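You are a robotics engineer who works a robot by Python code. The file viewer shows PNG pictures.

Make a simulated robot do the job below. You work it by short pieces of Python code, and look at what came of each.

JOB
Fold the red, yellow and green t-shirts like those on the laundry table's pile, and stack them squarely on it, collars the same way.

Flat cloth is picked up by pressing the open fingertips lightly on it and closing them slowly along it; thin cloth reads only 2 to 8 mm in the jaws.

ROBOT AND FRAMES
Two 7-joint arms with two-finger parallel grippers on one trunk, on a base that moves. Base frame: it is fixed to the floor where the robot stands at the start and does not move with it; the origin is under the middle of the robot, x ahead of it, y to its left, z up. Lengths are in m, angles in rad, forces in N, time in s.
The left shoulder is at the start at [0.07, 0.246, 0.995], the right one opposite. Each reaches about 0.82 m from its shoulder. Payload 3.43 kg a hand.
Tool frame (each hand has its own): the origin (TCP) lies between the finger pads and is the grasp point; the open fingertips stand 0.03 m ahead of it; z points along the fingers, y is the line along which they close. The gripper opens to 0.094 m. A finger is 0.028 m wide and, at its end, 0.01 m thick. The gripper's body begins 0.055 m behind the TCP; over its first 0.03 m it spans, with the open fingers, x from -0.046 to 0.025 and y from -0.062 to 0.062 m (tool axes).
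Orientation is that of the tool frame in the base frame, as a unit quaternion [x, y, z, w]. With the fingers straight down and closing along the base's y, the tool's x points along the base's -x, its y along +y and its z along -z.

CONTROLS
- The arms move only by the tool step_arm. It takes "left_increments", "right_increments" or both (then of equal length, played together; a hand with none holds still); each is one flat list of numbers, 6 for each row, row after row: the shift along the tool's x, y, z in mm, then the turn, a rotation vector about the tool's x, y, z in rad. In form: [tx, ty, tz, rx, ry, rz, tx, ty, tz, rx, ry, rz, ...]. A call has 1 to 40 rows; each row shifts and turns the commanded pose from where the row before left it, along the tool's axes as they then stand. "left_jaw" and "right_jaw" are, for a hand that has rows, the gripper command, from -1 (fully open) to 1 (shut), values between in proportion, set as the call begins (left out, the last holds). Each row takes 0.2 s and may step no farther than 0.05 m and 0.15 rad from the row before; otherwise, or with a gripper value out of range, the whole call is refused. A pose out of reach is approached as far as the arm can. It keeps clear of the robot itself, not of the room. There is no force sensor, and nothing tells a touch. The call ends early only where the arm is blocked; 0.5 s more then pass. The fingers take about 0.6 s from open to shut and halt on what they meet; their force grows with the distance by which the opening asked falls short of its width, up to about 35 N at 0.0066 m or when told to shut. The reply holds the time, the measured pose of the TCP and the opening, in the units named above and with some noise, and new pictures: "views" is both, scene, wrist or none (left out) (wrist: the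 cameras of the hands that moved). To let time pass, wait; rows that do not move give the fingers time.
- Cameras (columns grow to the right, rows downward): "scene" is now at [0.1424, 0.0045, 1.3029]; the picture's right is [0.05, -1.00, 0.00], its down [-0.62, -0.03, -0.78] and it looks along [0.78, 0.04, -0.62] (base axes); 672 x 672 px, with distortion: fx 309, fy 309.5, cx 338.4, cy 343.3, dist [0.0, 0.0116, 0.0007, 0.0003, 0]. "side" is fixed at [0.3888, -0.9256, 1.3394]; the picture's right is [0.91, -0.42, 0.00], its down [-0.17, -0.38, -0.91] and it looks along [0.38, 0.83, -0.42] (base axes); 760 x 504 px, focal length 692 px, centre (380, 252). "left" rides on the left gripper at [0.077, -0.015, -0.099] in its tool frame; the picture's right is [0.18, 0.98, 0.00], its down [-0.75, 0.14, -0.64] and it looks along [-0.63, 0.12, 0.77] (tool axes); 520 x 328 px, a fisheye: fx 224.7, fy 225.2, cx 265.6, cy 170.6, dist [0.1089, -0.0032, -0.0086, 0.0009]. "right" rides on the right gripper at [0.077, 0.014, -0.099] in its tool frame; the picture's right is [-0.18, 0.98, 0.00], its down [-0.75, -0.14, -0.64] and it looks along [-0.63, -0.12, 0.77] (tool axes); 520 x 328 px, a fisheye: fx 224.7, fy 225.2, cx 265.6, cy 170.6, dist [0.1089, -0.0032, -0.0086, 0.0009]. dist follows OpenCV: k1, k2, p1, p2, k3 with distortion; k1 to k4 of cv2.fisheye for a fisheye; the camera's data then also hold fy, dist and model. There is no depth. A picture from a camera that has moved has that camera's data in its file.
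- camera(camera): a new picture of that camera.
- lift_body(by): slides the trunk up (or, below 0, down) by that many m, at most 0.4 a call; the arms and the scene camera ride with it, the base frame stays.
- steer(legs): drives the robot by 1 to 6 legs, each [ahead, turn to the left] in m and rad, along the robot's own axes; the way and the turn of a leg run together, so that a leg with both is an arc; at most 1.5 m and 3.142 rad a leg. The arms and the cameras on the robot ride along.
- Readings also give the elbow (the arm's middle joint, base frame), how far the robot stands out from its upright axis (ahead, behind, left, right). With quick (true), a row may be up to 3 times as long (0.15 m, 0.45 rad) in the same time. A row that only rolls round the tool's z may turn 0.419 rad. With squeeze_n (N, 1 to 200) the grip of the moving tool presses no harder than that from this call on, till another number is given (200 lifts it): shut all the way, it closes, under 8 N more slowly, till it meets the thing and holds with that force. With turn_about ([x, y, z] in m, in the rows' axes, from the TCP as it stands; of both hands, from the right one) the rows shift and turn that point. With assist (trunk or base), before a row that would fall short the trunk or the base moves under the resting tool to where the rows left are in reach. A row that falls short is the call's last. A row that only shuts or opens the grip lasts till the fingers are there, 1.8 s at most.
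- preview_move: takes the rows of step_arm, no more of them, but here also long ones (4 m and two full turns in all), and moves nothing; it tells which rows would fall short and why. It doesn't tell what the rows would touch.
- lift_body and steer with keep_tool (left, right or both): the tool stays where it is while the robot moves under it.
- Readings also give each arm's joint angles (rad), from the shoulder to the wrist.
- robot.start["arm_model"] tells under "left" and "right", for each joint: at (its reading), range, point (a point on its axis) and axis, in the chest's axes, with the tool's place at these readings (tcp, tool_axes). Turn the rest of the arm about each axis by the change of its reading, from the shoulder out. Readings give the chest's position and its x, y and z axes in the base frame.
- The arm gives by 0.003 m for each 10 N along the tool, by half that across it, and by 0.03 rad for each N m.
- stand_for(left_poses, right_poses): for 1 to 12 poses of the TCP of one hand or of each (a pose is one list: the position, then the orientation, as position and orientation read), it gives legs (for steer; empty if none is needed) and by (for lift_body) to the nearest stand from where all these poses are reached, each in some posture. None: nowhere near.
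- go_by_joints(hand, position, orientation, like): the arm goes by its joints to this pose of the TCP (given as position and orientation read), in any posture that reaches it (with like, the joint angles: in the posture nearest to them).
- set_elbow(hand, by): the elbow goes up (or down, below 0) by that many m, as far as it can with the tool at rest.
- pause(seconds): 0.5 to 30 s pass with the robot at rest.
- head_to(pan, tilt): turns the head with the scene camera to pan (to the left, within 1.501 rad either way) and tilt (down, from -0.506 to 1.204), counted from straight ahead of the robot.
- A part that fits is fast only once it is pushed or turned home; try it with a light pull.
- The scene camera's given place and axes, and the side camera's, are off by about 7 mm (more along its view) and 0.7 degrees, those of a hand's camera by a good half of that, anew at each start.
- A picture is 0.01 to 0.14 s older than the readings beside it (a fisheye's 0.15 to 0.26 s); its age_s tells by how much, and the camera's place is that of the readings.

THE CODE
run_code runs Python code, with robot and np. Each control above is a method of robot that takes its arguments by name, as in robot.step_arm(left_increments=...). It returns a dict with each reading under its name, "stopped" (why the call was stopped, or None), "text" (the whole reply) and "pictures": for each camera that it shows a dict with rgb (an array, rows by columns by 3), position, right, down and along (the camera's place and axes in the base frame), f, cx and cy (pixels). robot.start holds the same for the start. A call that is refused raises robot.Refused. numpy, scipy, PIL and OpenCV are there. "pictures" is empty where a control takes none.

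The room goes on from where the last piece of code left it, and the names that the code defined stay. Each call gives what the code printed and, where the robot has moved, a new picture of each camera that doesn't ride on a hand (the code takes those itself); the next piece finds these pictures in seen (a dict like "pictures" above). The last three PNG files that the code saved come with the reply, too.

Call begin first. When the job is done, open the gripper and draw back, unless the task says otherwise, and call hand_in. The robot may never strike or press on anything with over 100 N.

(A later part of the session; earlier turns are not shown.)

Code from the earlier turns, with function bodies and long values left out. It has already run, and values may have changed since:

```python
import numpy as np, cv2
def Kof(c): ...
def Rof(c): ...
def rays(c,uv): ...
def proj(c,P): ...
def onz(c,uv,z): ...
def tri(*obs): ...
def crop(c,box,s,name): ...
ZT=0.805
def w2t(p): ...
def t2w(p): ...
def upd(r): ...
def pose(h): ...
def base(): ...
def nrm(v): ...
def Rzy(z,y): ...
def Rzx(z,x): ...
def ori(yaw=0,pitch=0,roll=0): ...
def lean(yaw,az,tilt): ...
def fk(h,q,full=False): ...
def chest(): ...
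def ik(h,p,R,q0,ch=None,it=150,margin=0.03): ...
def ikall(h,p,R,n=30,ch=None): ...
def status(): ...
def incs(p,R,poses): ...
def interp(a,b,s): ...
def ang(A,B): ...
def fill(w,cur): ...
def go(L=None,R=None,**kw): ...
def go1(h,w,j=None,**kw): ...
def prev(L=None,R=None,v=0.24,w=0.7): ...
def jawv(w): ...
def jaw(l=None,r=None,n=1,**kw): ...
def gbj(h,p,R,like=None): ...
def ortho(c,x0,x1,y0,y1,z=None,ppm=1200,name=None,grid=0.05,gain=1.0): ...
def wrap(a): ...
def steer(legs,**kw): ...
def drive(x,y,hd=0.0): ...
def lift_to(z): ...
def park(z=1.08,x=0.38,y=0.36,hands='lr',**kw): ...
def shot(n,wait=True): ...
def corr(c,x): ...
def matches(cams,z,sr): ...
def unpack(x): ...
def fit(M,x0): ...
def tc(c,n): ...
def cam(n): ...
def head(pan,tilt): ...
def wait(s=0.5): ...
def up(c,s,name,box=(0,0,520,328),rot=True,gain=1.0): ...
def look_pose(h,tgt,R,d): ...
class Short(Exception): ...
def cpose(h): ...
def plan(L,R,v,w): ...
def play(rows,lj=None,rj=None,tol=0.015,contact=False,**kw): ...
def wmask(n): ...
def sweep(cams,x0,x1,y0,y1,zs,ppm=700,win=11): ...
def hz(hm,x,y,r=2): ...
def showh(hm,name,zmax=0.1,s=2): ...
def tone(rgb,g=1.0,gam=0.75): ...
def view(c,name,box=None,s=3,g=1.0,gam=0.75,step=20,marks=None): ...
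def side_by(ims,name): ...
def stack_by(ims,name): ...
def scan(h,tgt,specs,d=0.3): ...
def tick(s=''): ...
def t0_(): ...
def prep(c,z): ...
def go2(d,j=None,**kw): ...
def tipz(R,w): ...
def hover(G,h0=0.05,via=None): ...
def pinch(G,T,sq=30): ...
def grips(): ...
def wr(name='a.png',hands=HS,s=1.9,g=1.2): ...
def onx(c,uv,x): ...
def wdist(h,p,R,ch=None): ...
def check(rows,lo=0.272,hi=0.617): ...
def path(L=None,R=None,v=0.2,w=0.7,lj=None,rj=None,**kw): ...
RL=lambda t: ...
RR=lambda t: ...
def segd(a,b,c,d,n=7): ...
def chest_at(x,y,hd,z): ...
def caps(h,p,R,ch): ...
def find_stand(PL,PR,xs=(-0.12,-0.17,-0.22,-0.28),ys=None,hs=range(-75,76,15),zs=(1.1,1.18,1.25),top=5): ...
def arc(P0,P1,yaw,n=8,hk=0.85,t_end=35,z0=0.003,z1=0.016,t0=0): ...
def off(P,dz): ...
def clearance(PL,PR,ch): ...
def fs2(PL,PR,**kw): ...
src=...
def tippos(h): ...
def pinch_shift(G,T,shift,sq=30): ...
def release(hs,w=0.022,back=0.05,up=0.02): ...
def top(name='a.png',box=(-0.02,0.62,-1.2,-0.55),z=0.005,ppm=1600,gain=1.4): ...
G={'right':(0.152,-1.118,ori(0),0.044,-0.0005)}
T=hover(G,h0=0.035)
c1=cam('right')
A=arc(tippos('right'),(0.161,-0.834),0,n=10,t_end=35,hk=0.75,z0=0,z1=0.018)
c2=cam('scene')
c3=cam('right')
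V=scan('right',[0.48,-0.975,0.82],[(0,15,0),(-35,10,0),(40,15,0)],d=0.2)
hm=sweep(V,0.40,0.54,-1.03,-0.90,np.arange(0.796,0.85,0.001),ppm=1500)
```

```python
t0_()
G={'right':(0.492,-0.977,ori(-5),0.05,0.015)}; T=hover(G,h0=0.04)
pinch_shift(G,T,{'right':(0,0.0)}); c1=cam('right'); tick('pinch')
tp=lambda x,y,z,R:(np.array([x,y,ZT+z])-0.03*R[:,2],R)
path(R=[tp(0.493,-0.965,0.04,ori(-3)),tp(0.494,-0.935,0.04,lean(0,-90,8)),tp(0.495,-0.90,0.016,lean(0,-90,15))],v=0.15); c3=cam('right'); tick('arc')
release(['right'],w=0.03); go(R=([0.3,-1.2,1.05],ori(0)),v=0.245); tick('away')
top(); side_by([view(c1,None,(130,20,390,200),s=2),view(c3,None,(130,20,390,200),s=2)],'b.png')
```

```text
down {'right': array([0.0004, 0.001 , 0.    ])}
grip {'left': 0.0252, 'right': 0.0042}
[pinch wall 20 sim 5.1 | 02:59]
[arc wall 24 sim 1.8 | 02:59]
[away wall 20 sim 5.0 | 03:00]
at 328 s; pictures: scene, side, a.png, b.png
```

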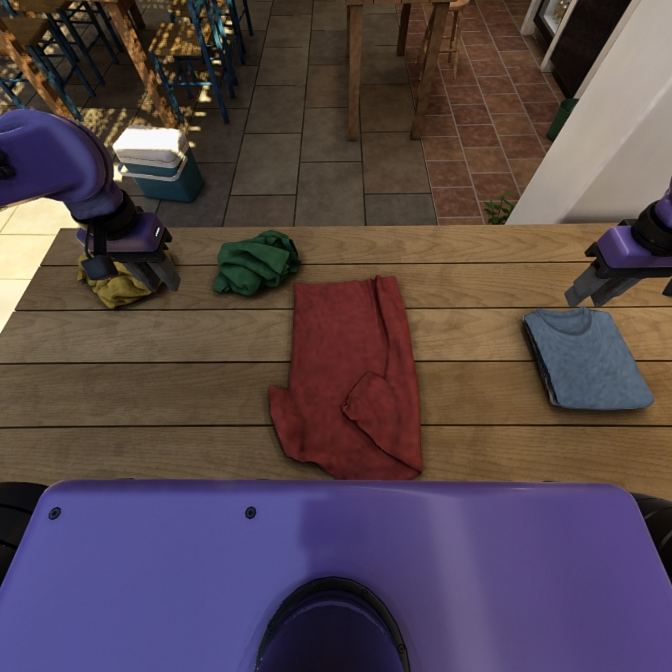

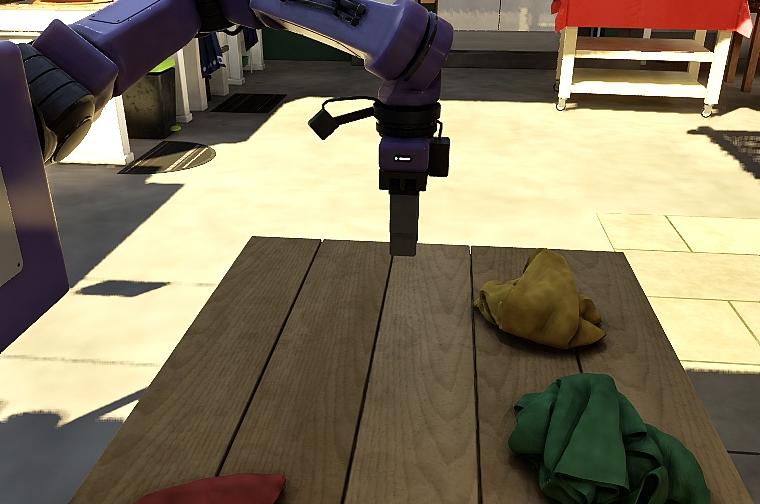

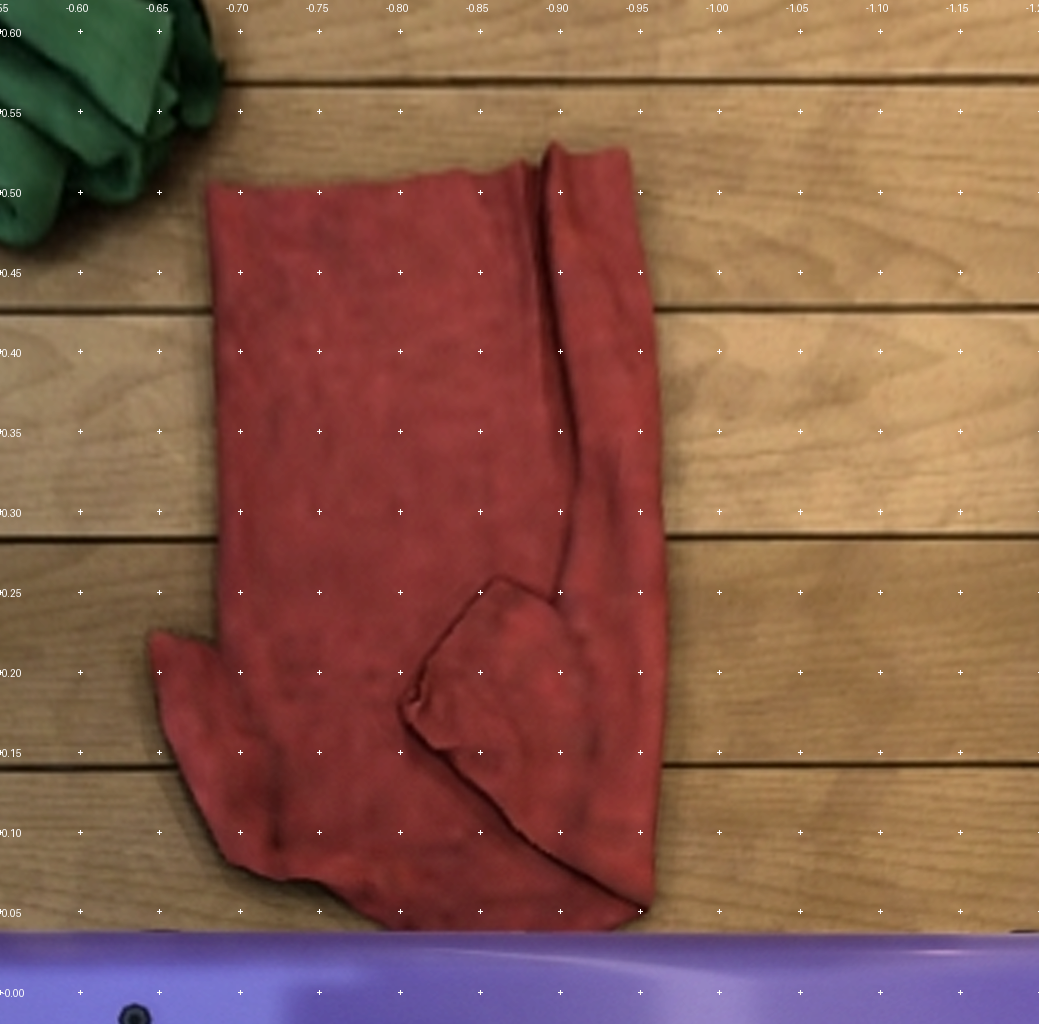

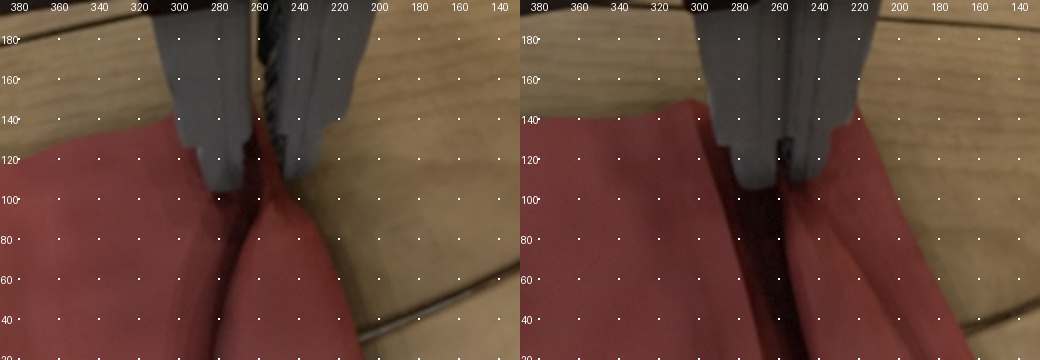

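```python
t0_()
lift_to(1.26); drive(-0.21,-0.80,0)
V=scan('left',[0.17,-0.67,0.81],[(-90,35,0),(-150,15,0),(-90,5,0)],d=0.2); tick()
stack_by([view(c,None,(110,0,420,170),s=3,g=1.3) for c in V],'a.png'); status()
```

```text
base [-0.2099 -0.8051 -0.001 ]
[ wall 17 sim 13.4 | 03:00]
L [ 0.1717 -0.6718  0.8981] z [-0.01 -0.08 -1.  ] y [ 1.   -0.   -0.01] grip 0.0252 q [ 1.85  0.61  0.74  2.08 -1.43 -0.93  0.08] elb [ 0.11 -0.41  1.31]
R [ 0.2032 -1.2054  1.1274] z [-0. -0. -1.] y [ 0.  1. -0.] grip 0.0301 q [ 1.76  1.52  1.56  2.02 -0.75 -2.14  1.24] elb [-0.1  -1.34  1.27]
base [-0.2099 -0.8051 -0.001 ] chest z 1.2583 t 341.2
at 341 s; pictures: scene, side, a.png
```

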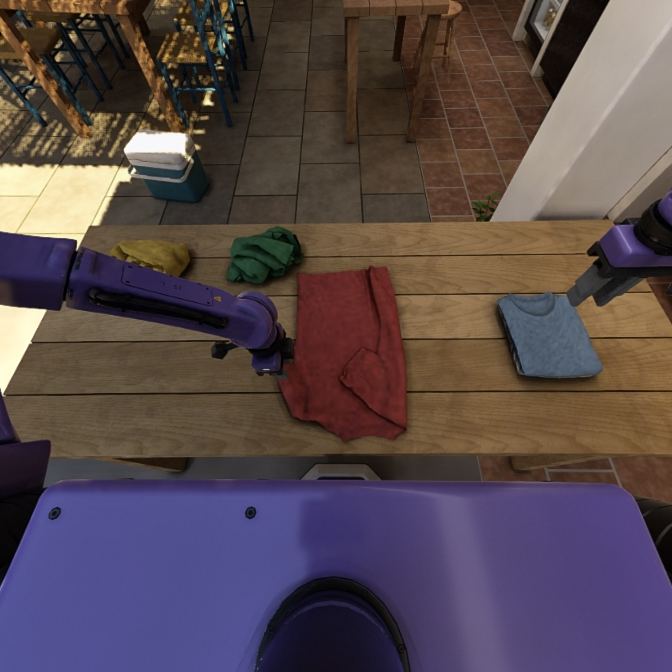

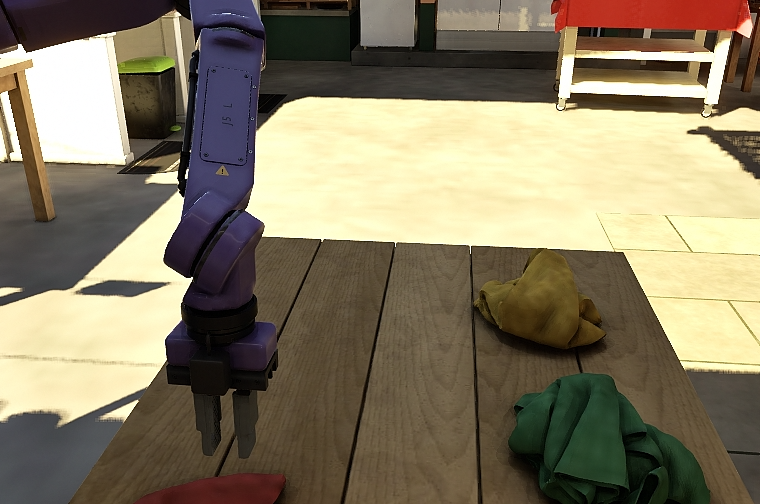

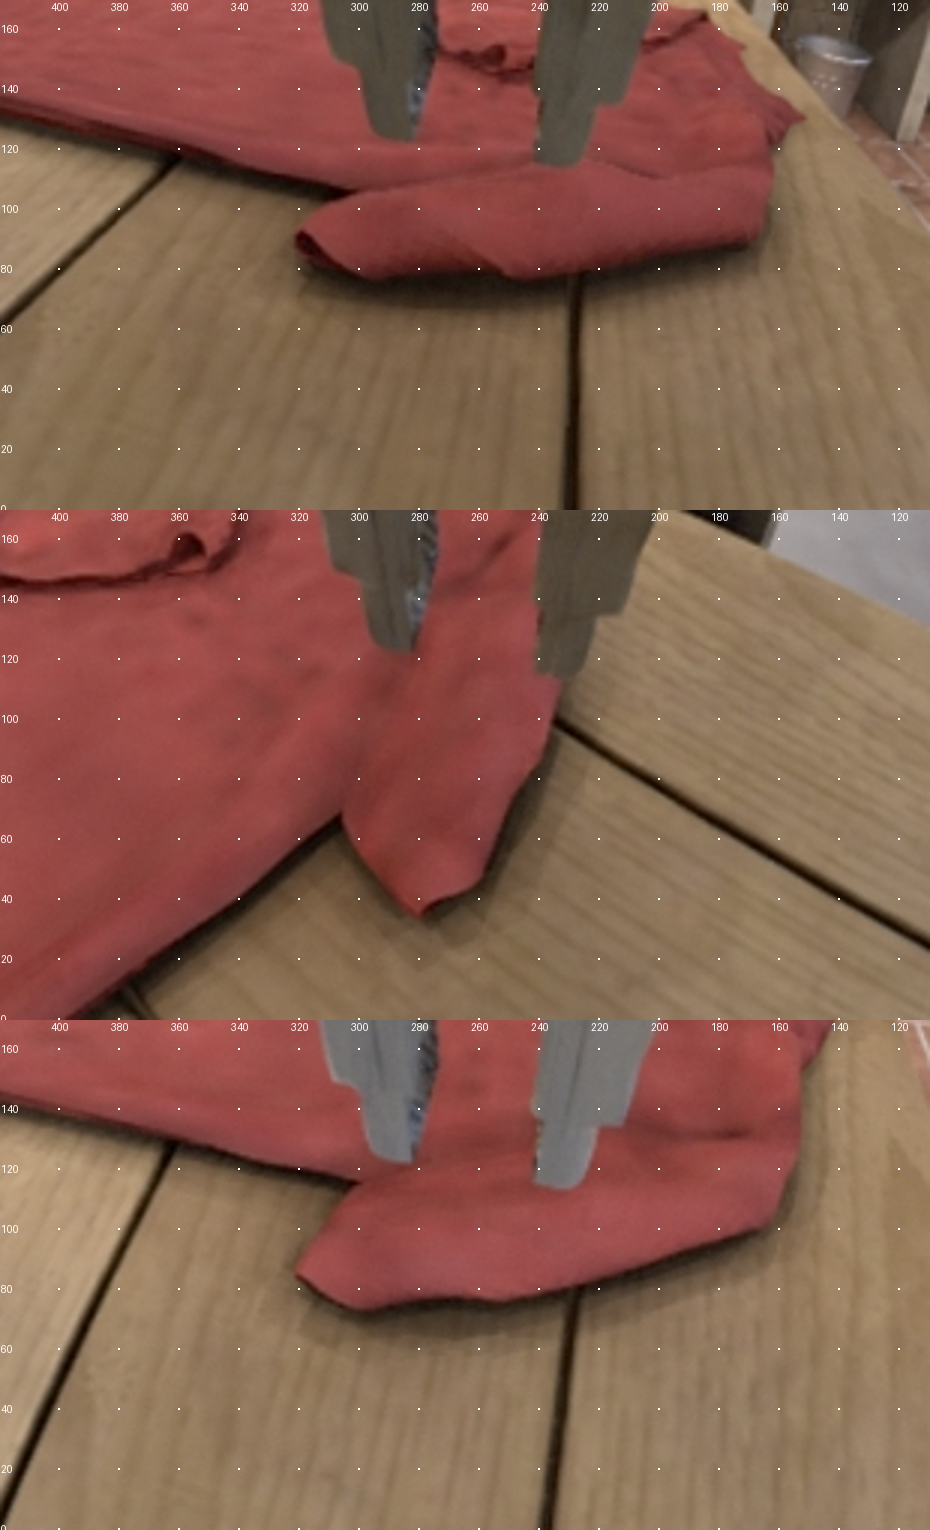

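```python
t0_()
go(L=([0.15,-0.66,0.92],ori(-40)),w=0.74)
G={'left':(0.135,-0.680,ori(12),0.056,0.008)}; T=hover(G,h0=0.045)
pinch_shift(G,T,{'left':(0,-0.004)}); c1=cam('left'); tick('pinch')
A=arc(tippos('left'),(0.142,-0.853),0,n=8,t_end=30,hk=0.8,z0=0.008,z1=0.026)
path(L=A[1:5],v=0.24,w=0.74); c2=cam('left')
path(L=A[5:],v=0.24,w=0.74); tick('arc'); c3=cam('left')
release(['left'],w=0.03); go(L=([0.2,-0.5,1.05],ori(0)),v=0.245); tick('away')
top(); side_by([view(c,None,(150,20,390,200),s=2) for c in(c1,c2,c3)],'b.png')
```

```text
down {'left': array([-0.0008,  0.0001, -0.0004])}
grip {'left': 0.0038, 'right': 0.0301}
[pinch wall 25 sim 6.8 | 03:02]
[arc wall 39 sim 3.4 | 03:02]
[away wall 26 sim 4.7 | 03:03]
at 356 s; pictures: scene, side, a.png, b.png
```

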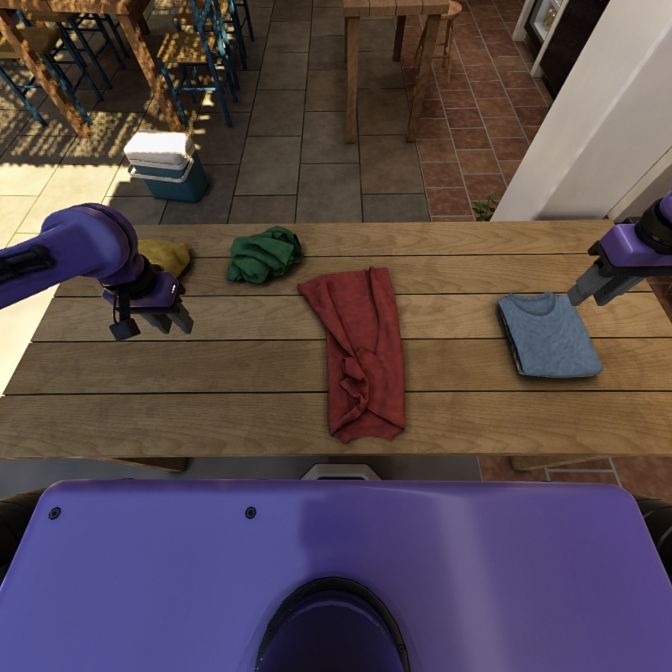

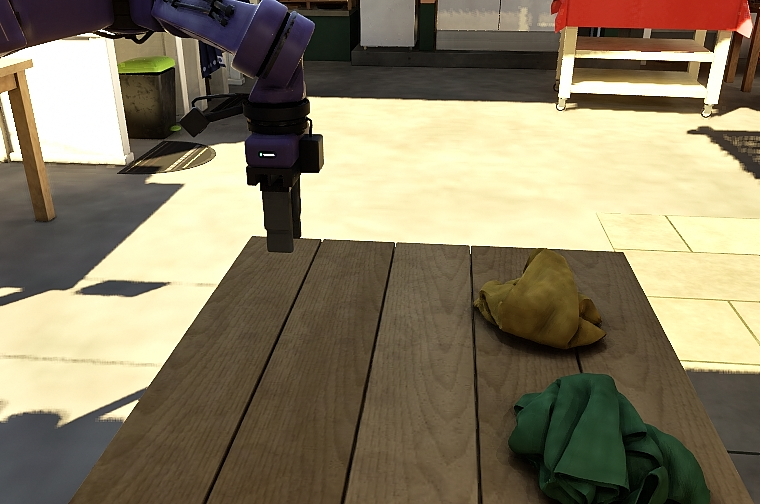

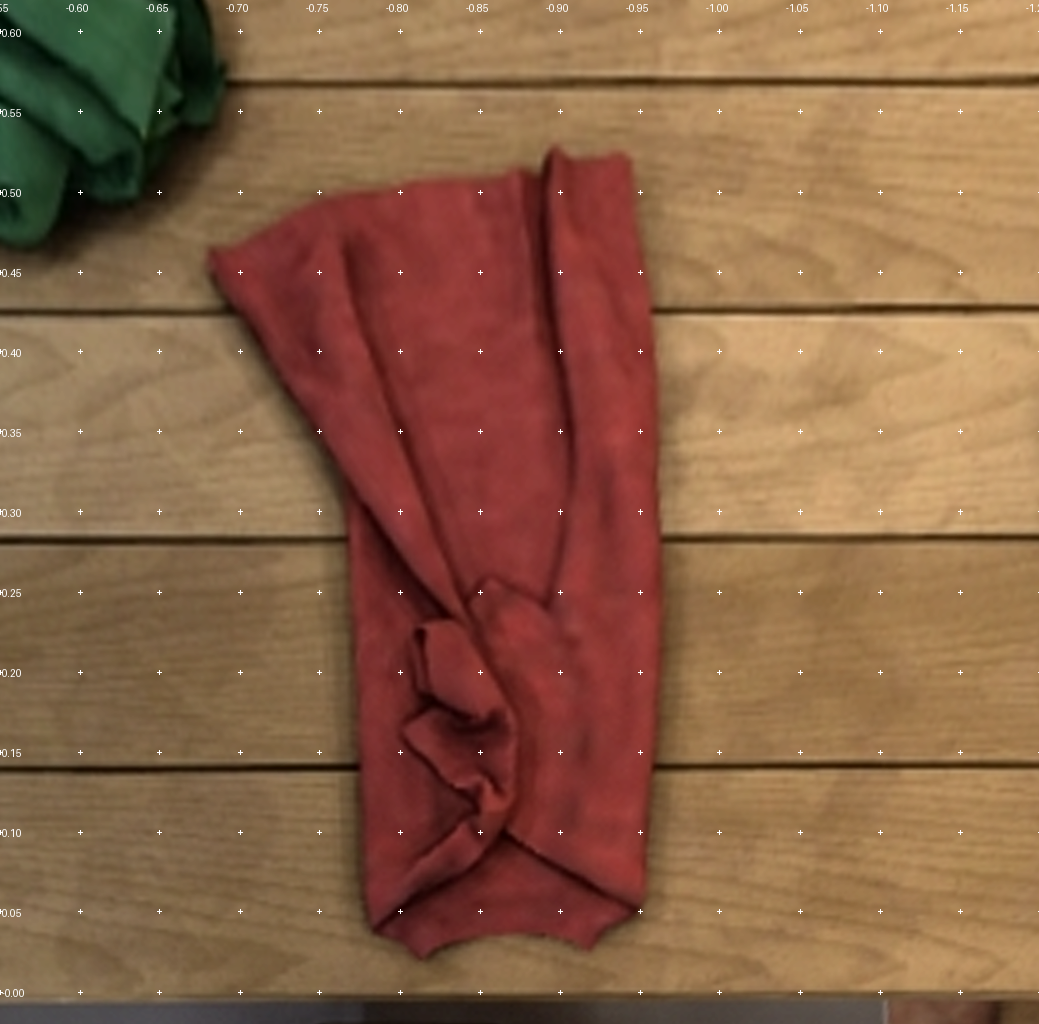

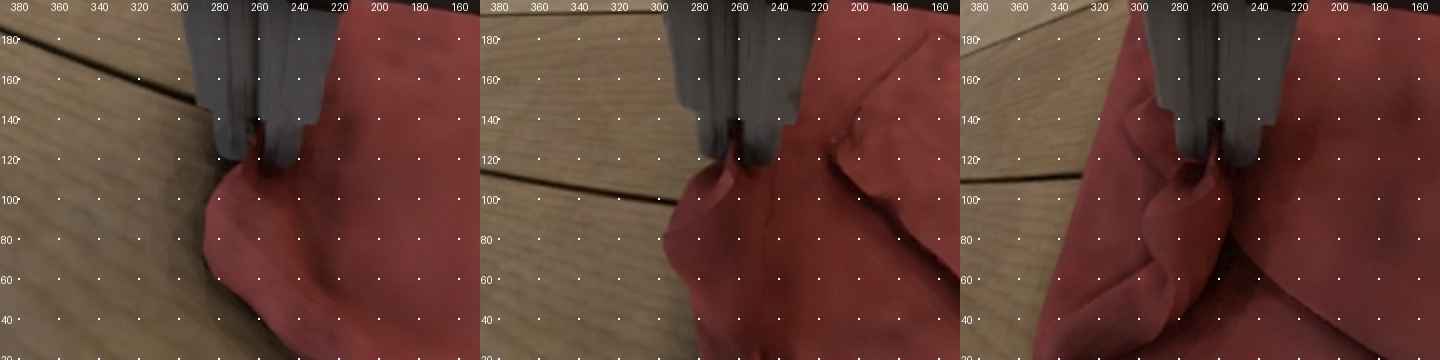

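```python
t0_()
go(R=[0.2,-1.15,1.12])
drive(-0.12,-1.0,0); lift_to(1.18)
G={'left':(0.4536,-0.696,ori(30),0.044,-0.0005)}; T=hover(G,h0=0.05,via=0.97); c=cam('left'); tick()
ortho(c,0.38,0.54,-0.80,-0.62,z=ZT+0.004,ppm=3500,name='a.png',gain=1.5,grid=0.02); status()
```

```text
base [-0.1237 -0.9985 -0.008 ]
[ wall 16 sim 13.7 | 03:03]
L [ 0.4546 -0.6956  0.869 ] z [ 0. -0. -1.] y [-0.5   0.86 -0.  ] grip 0.0444 q [ 1.59  0.83  1.2   1.39 -1.08 -1.44  1.48] elb [ 0.17 -0.55  1.17]
R [ 0.289  -1.3462  1.0444] z [-0. -0. -1.] y [ 0.01  1.   -0.  ] grip 0.0301 q [ 1.81  1.44  1.49  2.11 -0.75 -2.09  1.38] elb [ 0.01 -1.53  1.19]
base [-0.1237 -0.9985 -0.008 ] chest z 1.1796 t 369.8
at 370 s; pictures: scene, side, a.png
```

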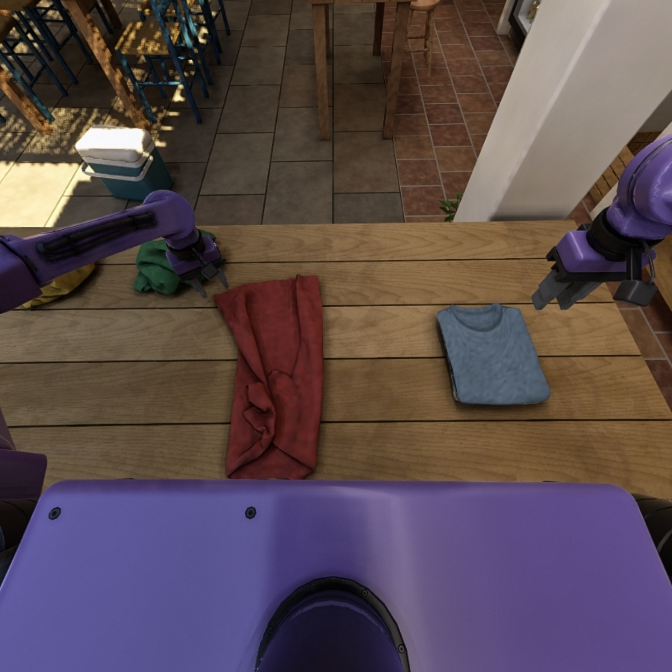

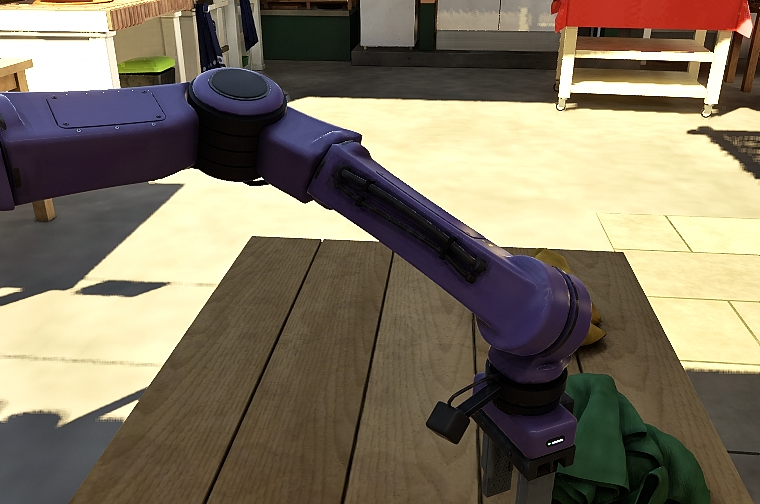

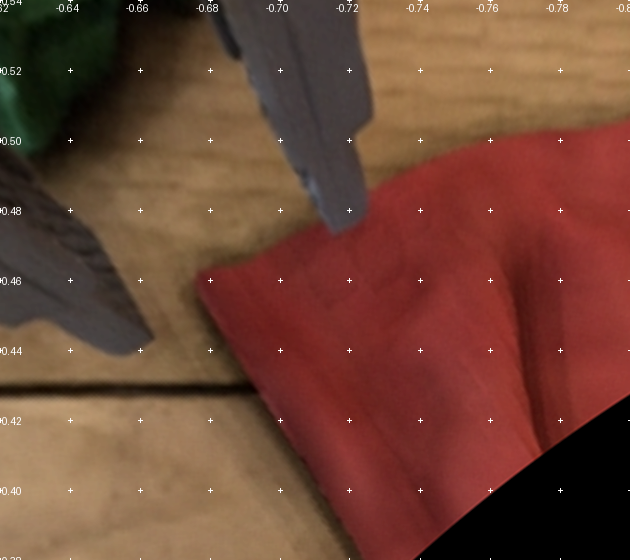

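```python
t0_()
G={'left':(0.447,-0.692,ori(30),0.044,0.0)}; T=hover(G,h0=0.03)
pinch_shift(G,T,{'left':(0.005,-0.008)}); wait(0.5); c1=cam('left'); tick('pinch')
path(L=[tp(0.465,-0.715,0.035,ori(22)),tp(0.482,-0.745,0.052,lean(12,-270,8)),tp(0.49,-0.78,0.04,lean(4,90,18)),tp(0.493,-0.802,0.016,lean(2,90,25))],v=0.15); c3=cam('left'); tick('arc')
release(['left'],w=0.026); go(L=([0.3,-0.55,1.05],ori(0)),v=0.245); tick('away')
top(); side_by([view(c1,None,(130,20,390,200),s=2),view(c3,None,(130,20,390,200),s=2)],'b.png')
```

```text
down {'left': array([-0.    , -0.0007,  0.0037])}
grip {'left': 0.0029, 'right': 0.0301}
[pinch wall 29 sim 4.6 | 03:04]
[arc wall 28 sim 2.4 | 03:05]
[away wall 20 sim 5.2 | 03:05]
at 382 s; pictures: scene, side, a.png, b.png
```

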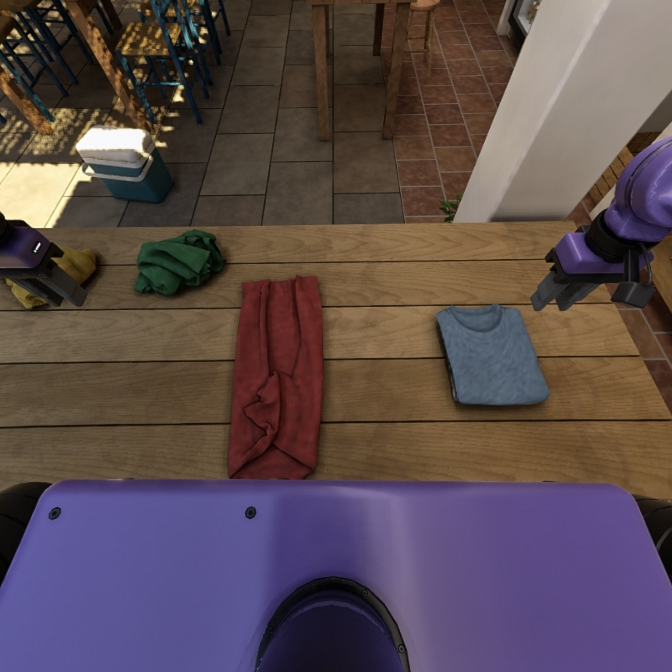

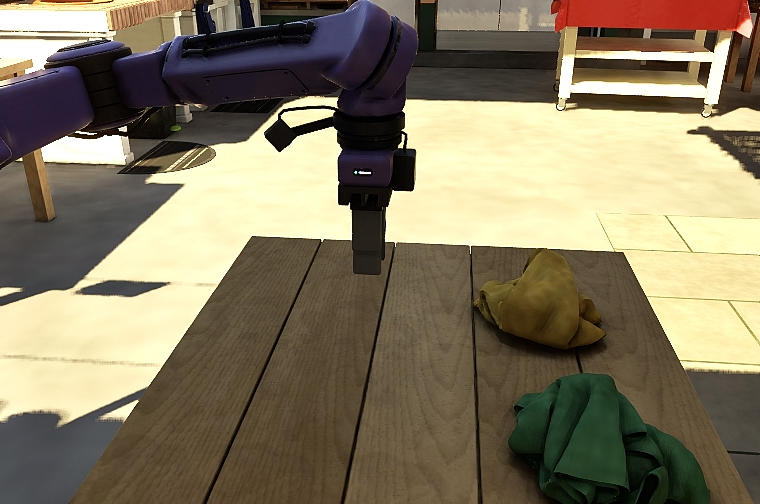

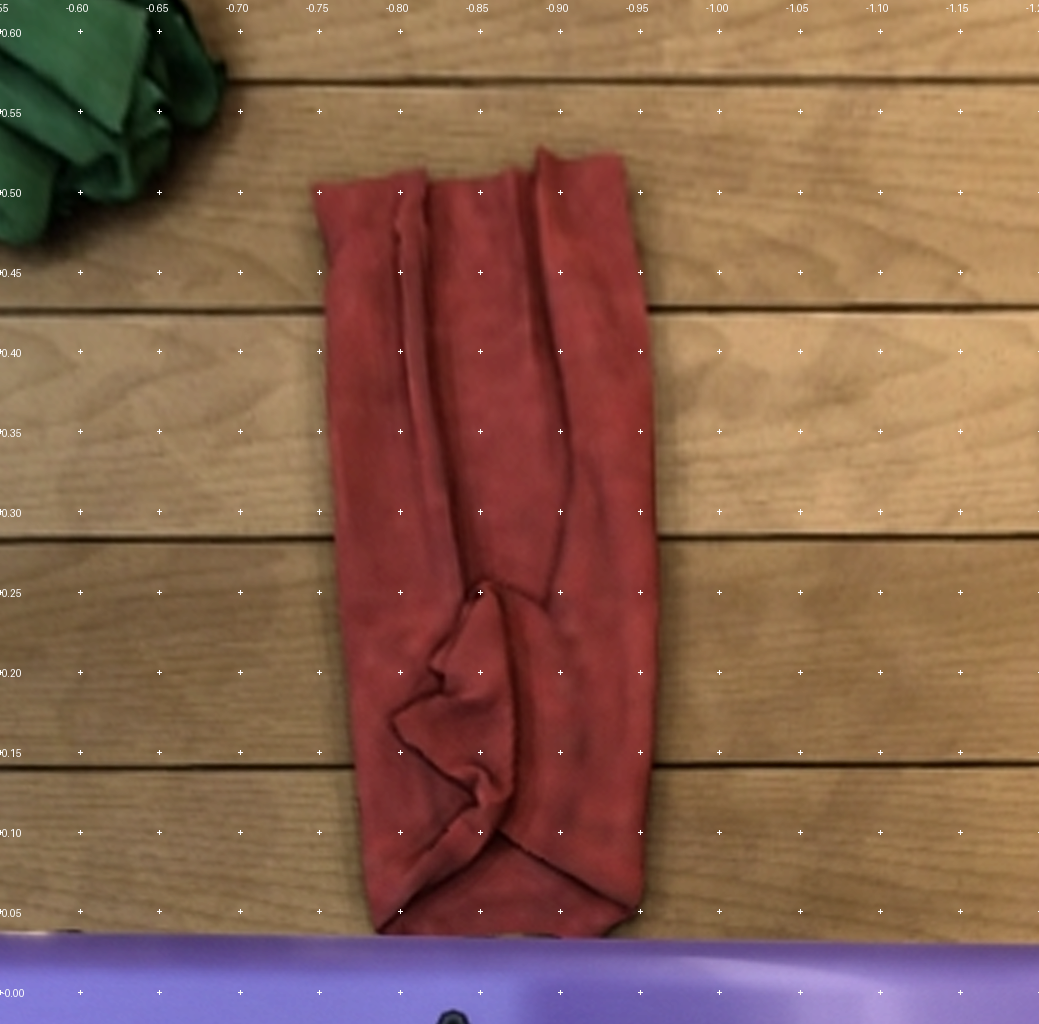

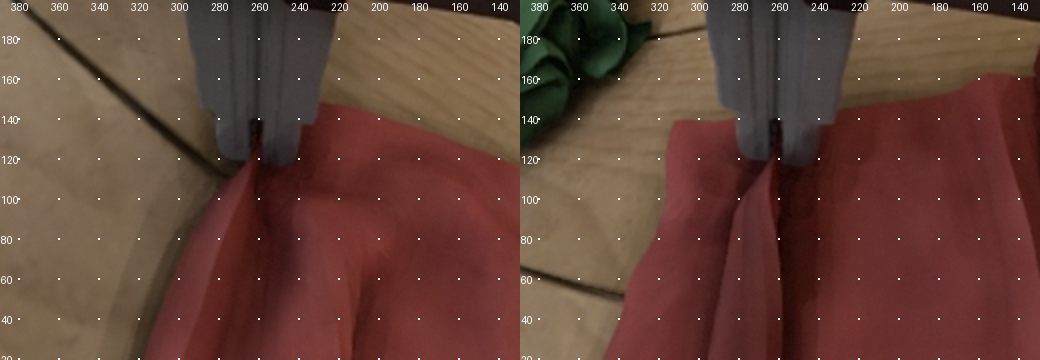

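```python
t0_()
lift_to(1.26); drive(-0.2,-0.92,0)
V=scan('left',[0.16,-0.83,0.815],[(-90,25,0),(-20,15,0),(-20,-5,0)],d=0.21); tick()
stack_by([view(c,None,(130,0,400,170),s=3,g=1.3) for c in V[:2]],'a.png')
hm=sweep(V,0.06,0.28,-0.95,-0.75,np.arange(0.796,0.86,0.001),ppm=1200); showh(hm,'b.png',s=3,zmax=0.05)
```

```text
base [-0.2001 -0.9188  0.009 ]
[ wall 23 sim 16.3 | 03:06]
at 398 s; pictures: scene, side, a.png, b.png
```

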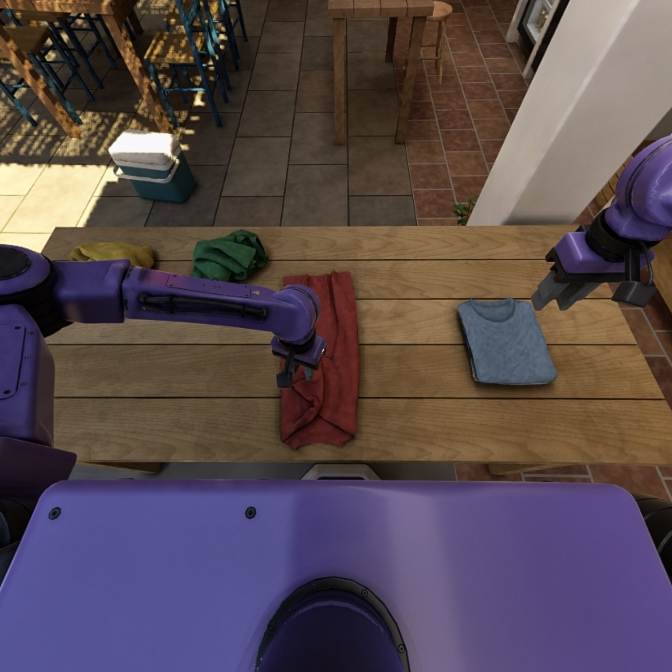

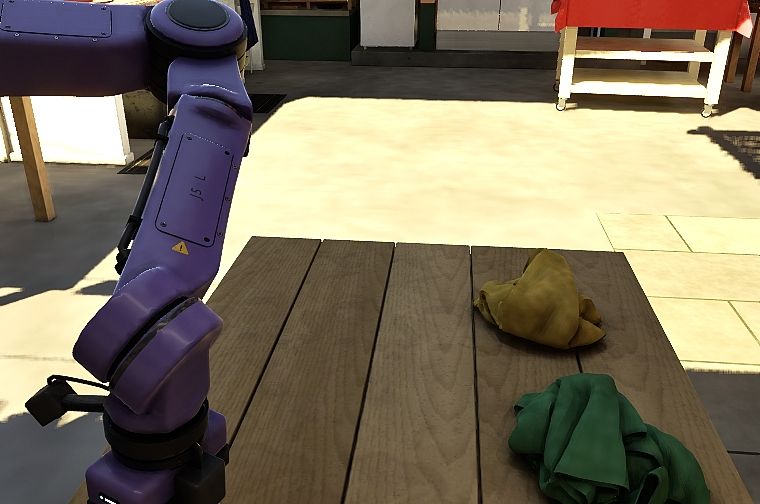

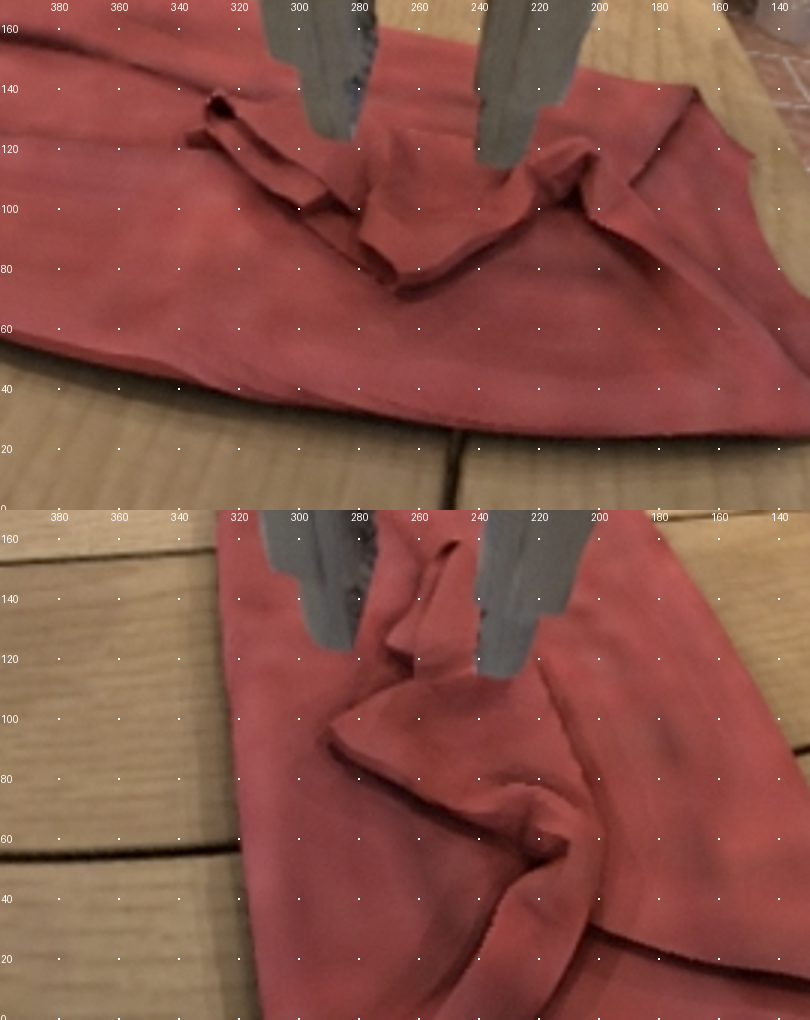

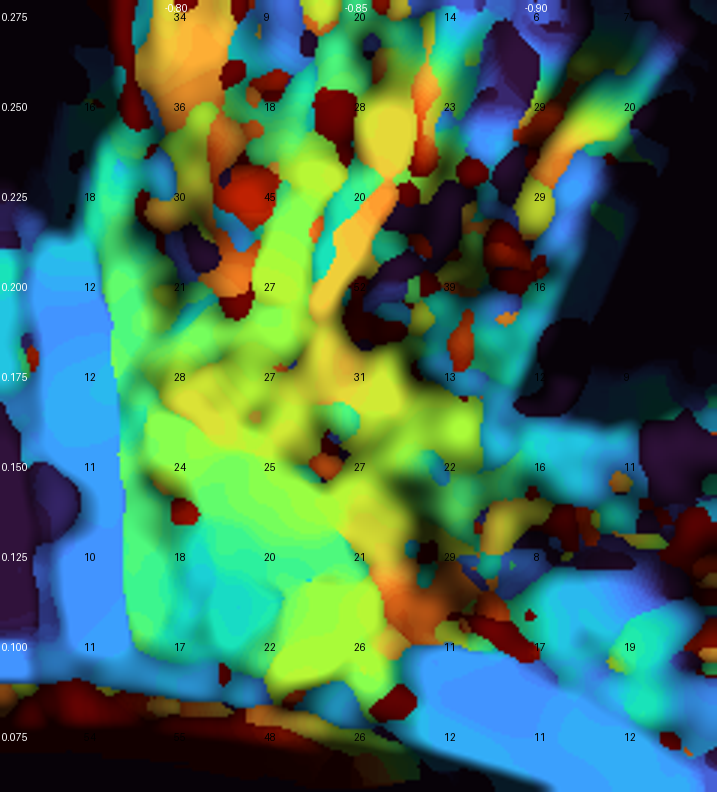

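```python
t0_()
print(tri((V[0],(265,73)),(V[1],(290,94))))
src=r'''
def tp(x,y,z,R): return (np.array([x,y,ZT+z])-0.03*R[:,2],R)
def edge_pinch(h,E,az,yaw,z,w=0.04,inside=0.03,tilt=10,sq=30):
    "shallow pinch of a top layer's edge at E (xy); az: direction into the cloth; z: fingertip height"
    n=np.array([np.cos(np.radians(az)),np.sin(np.radians(az)),0]); R=lean(yaw,az,-tilt)
    c=np.r_[E[:2],0]+n*(inside-w/2); Tp=tp(c[0],c[1],z,R)[0]
    go1(h,(Tp+[0,0,0.05],R),j=jawv(w),v=0.24); go1(h,(Tp+[0,0,0.03],R)); go1(h,(Tp,R),v=0.1); c1=cam(h)
    go1(h,[Tp-n*k for k in(0.001,0.003,0.005,0.006,0.006,0.006)],j=1,squeeze_n=sq); grips()
    return c1
'''
open('/workdir/lib.py','a').write(src); exec(src)
c1=edge_pinch('left',(0.164,-0.80),-90,0,0.018); c2=cam('left')
go(L=tp(0.165,-0.825,0.05,ori(0)),v=0.15); c3=cam('left'); tick()
side_by([view(c,None,(150,20,390,200),s=2) for c in(c1,c2,c3)],'b.png')
```

```text
(array([ 0.1617, -0.8009,  0.8255]), [1.1476385405585897e-05, 1.1476385405613566e-05])
grip {'left': 0.0027, 'right': 0.0301}
[ wall 46 sim 6.4 | 03:07]
at 405 s; pictures: scene, side, b.png
```

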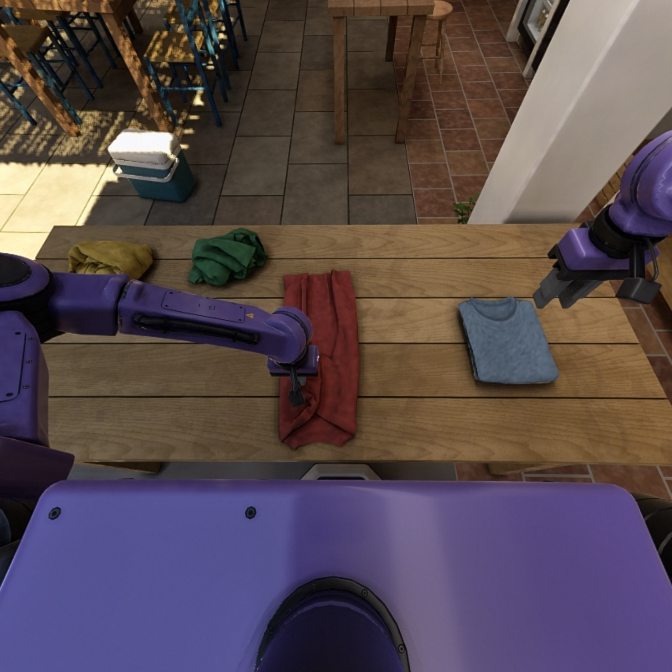

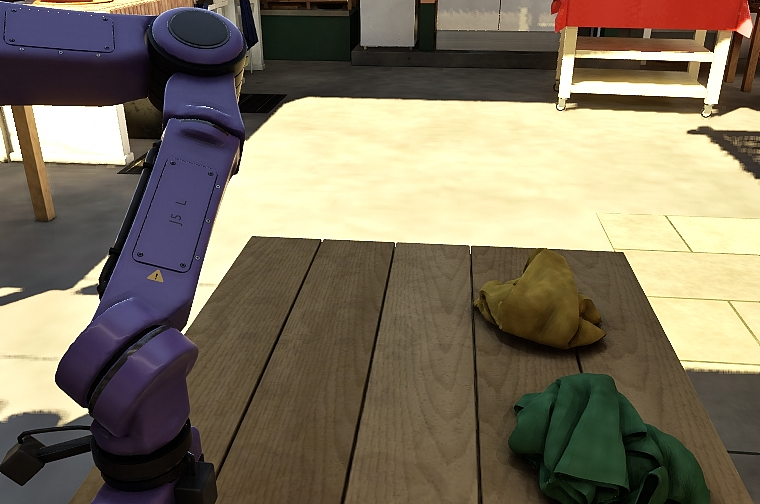

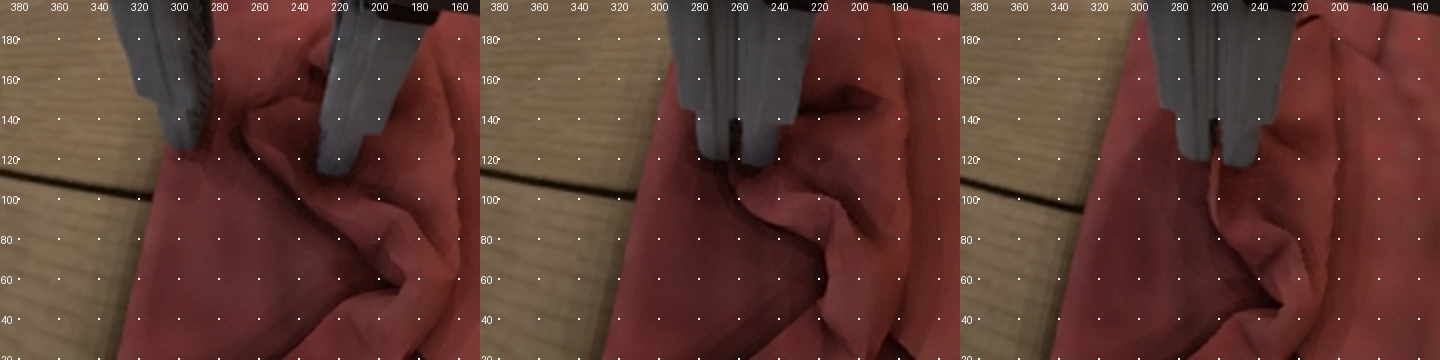

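```python
t0_()
path(L=[tp(0.168,-0.855,0.068,lean(0,90,8)),tp(0.172,-0.895,0.055,lean(0,90,18)),tp(0.175,-0.918,0.026,lean(0,90,30))],v=0.15); c3=cam('left'); tick('arc')
release(['left'],w=0.026); go(L=([0.2,-0.6,1.05],ori(0)),v=0.245); tick('away')
top()
```

```text
[arc wall 27 sim 1.8 | 03:08]
[away wall 23 sim 4.3 | 03:08]
at 411 s; pictures: scene, side, a.png
```

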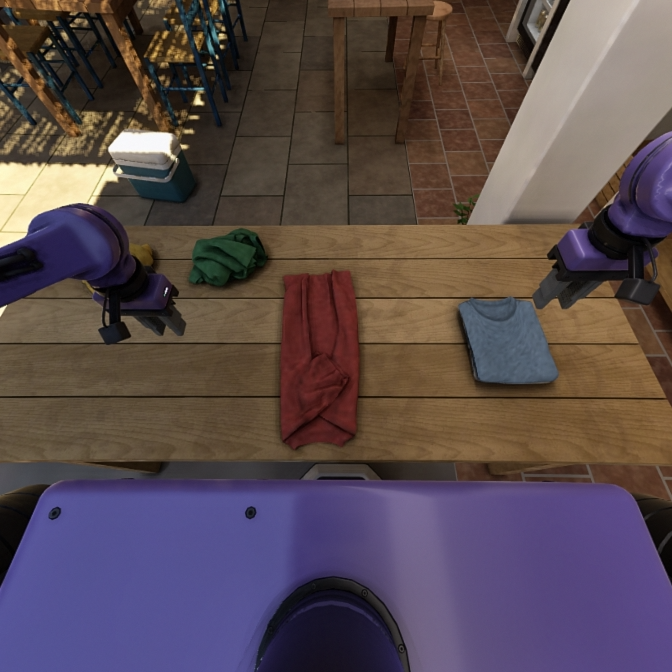

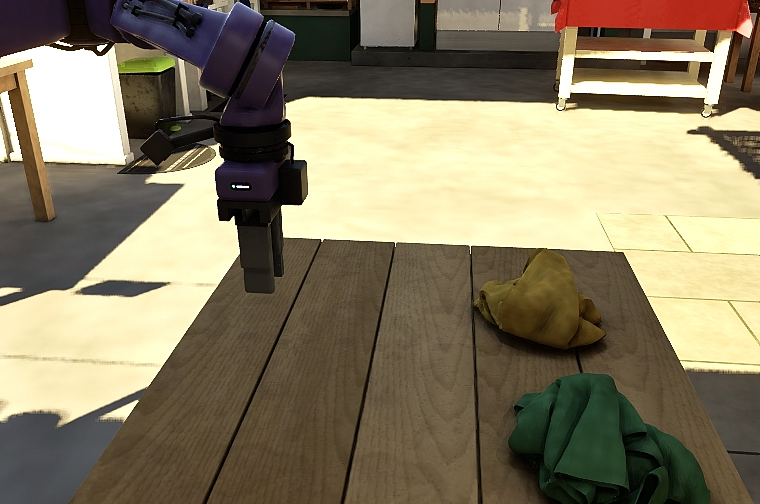

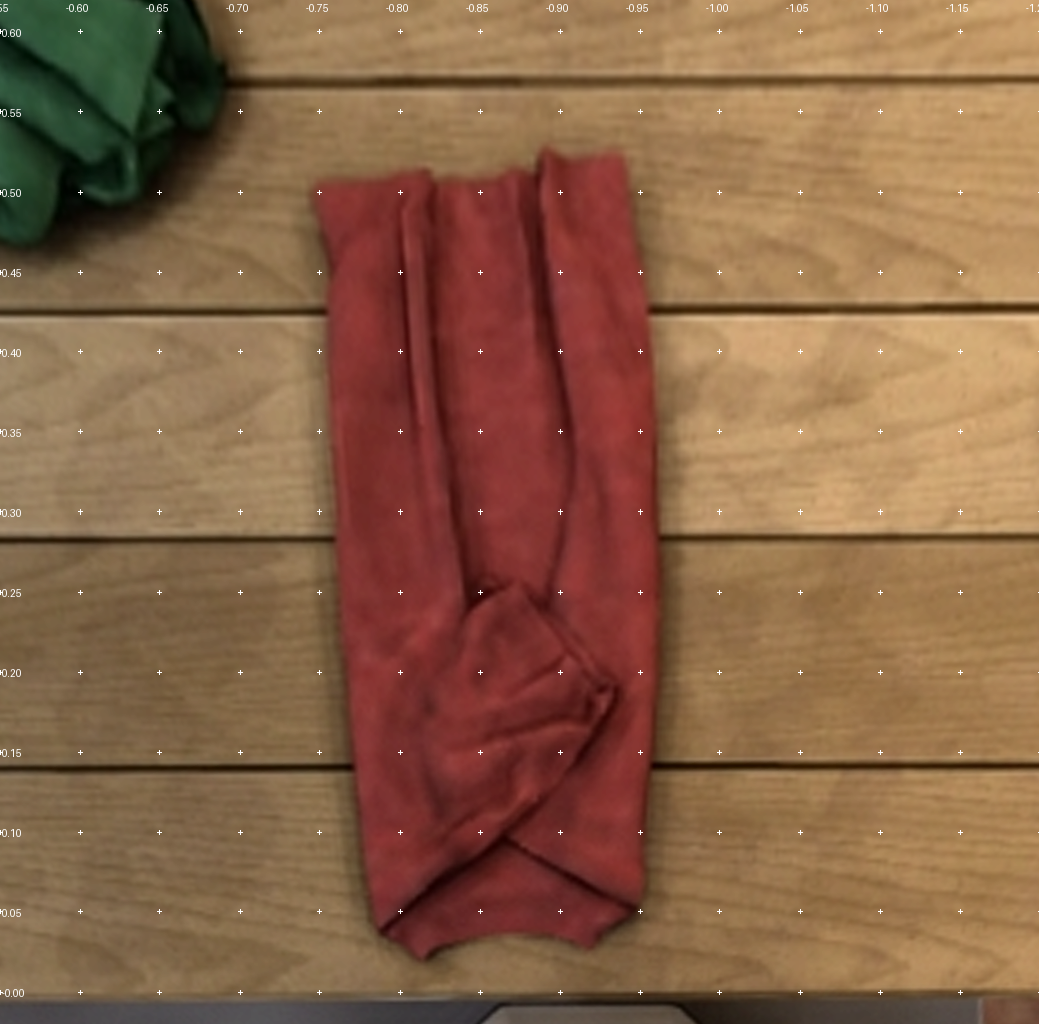

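```python
t0_()
drive(-0.33,-0.87,0)
go(L=([0.1,-0.75,0.98],ori(-60)),w=0.74)
G={'left':(0.043,-0.867,ori(-90),0.036,-0.0005)}; T=hover(G,h0=0.04)
pinch_shift(G,T,{'left':(0.004,0)}); c1=cam('left'); tick('pinch')
p=tippos('left')
path(L=[tp(p[0]-0.01,p[1],0.006,ori(-90)),tp(p[0]-0.058,p[1],0.006,lean(-90,0,20))],v=0.1); c3=cam('left')
release(['left'],w=0.024); go(L=([0.1,-0.55,1.03],ori(-60)),v=0.245); tick('away')
top(box=(-0.1,0.54,-1.2,-0.55)); side_by([view(c,None,(130,20,390,200),s=2) for c in(c1,c3)],'b.png')
```

```text
base [-0.329  -0.8666  0.001 ]
down {'left': array([0.0011, 0.001 , 0.0024])}
grip {'left': 0.0026, 'right': 0.0301}
[pinch wall 33 sim 10.1 | 03:11]
[away wall 40 sim 5.7 | 03:11]
at 427 s; pictures: scene, side, a.png, b.png
```

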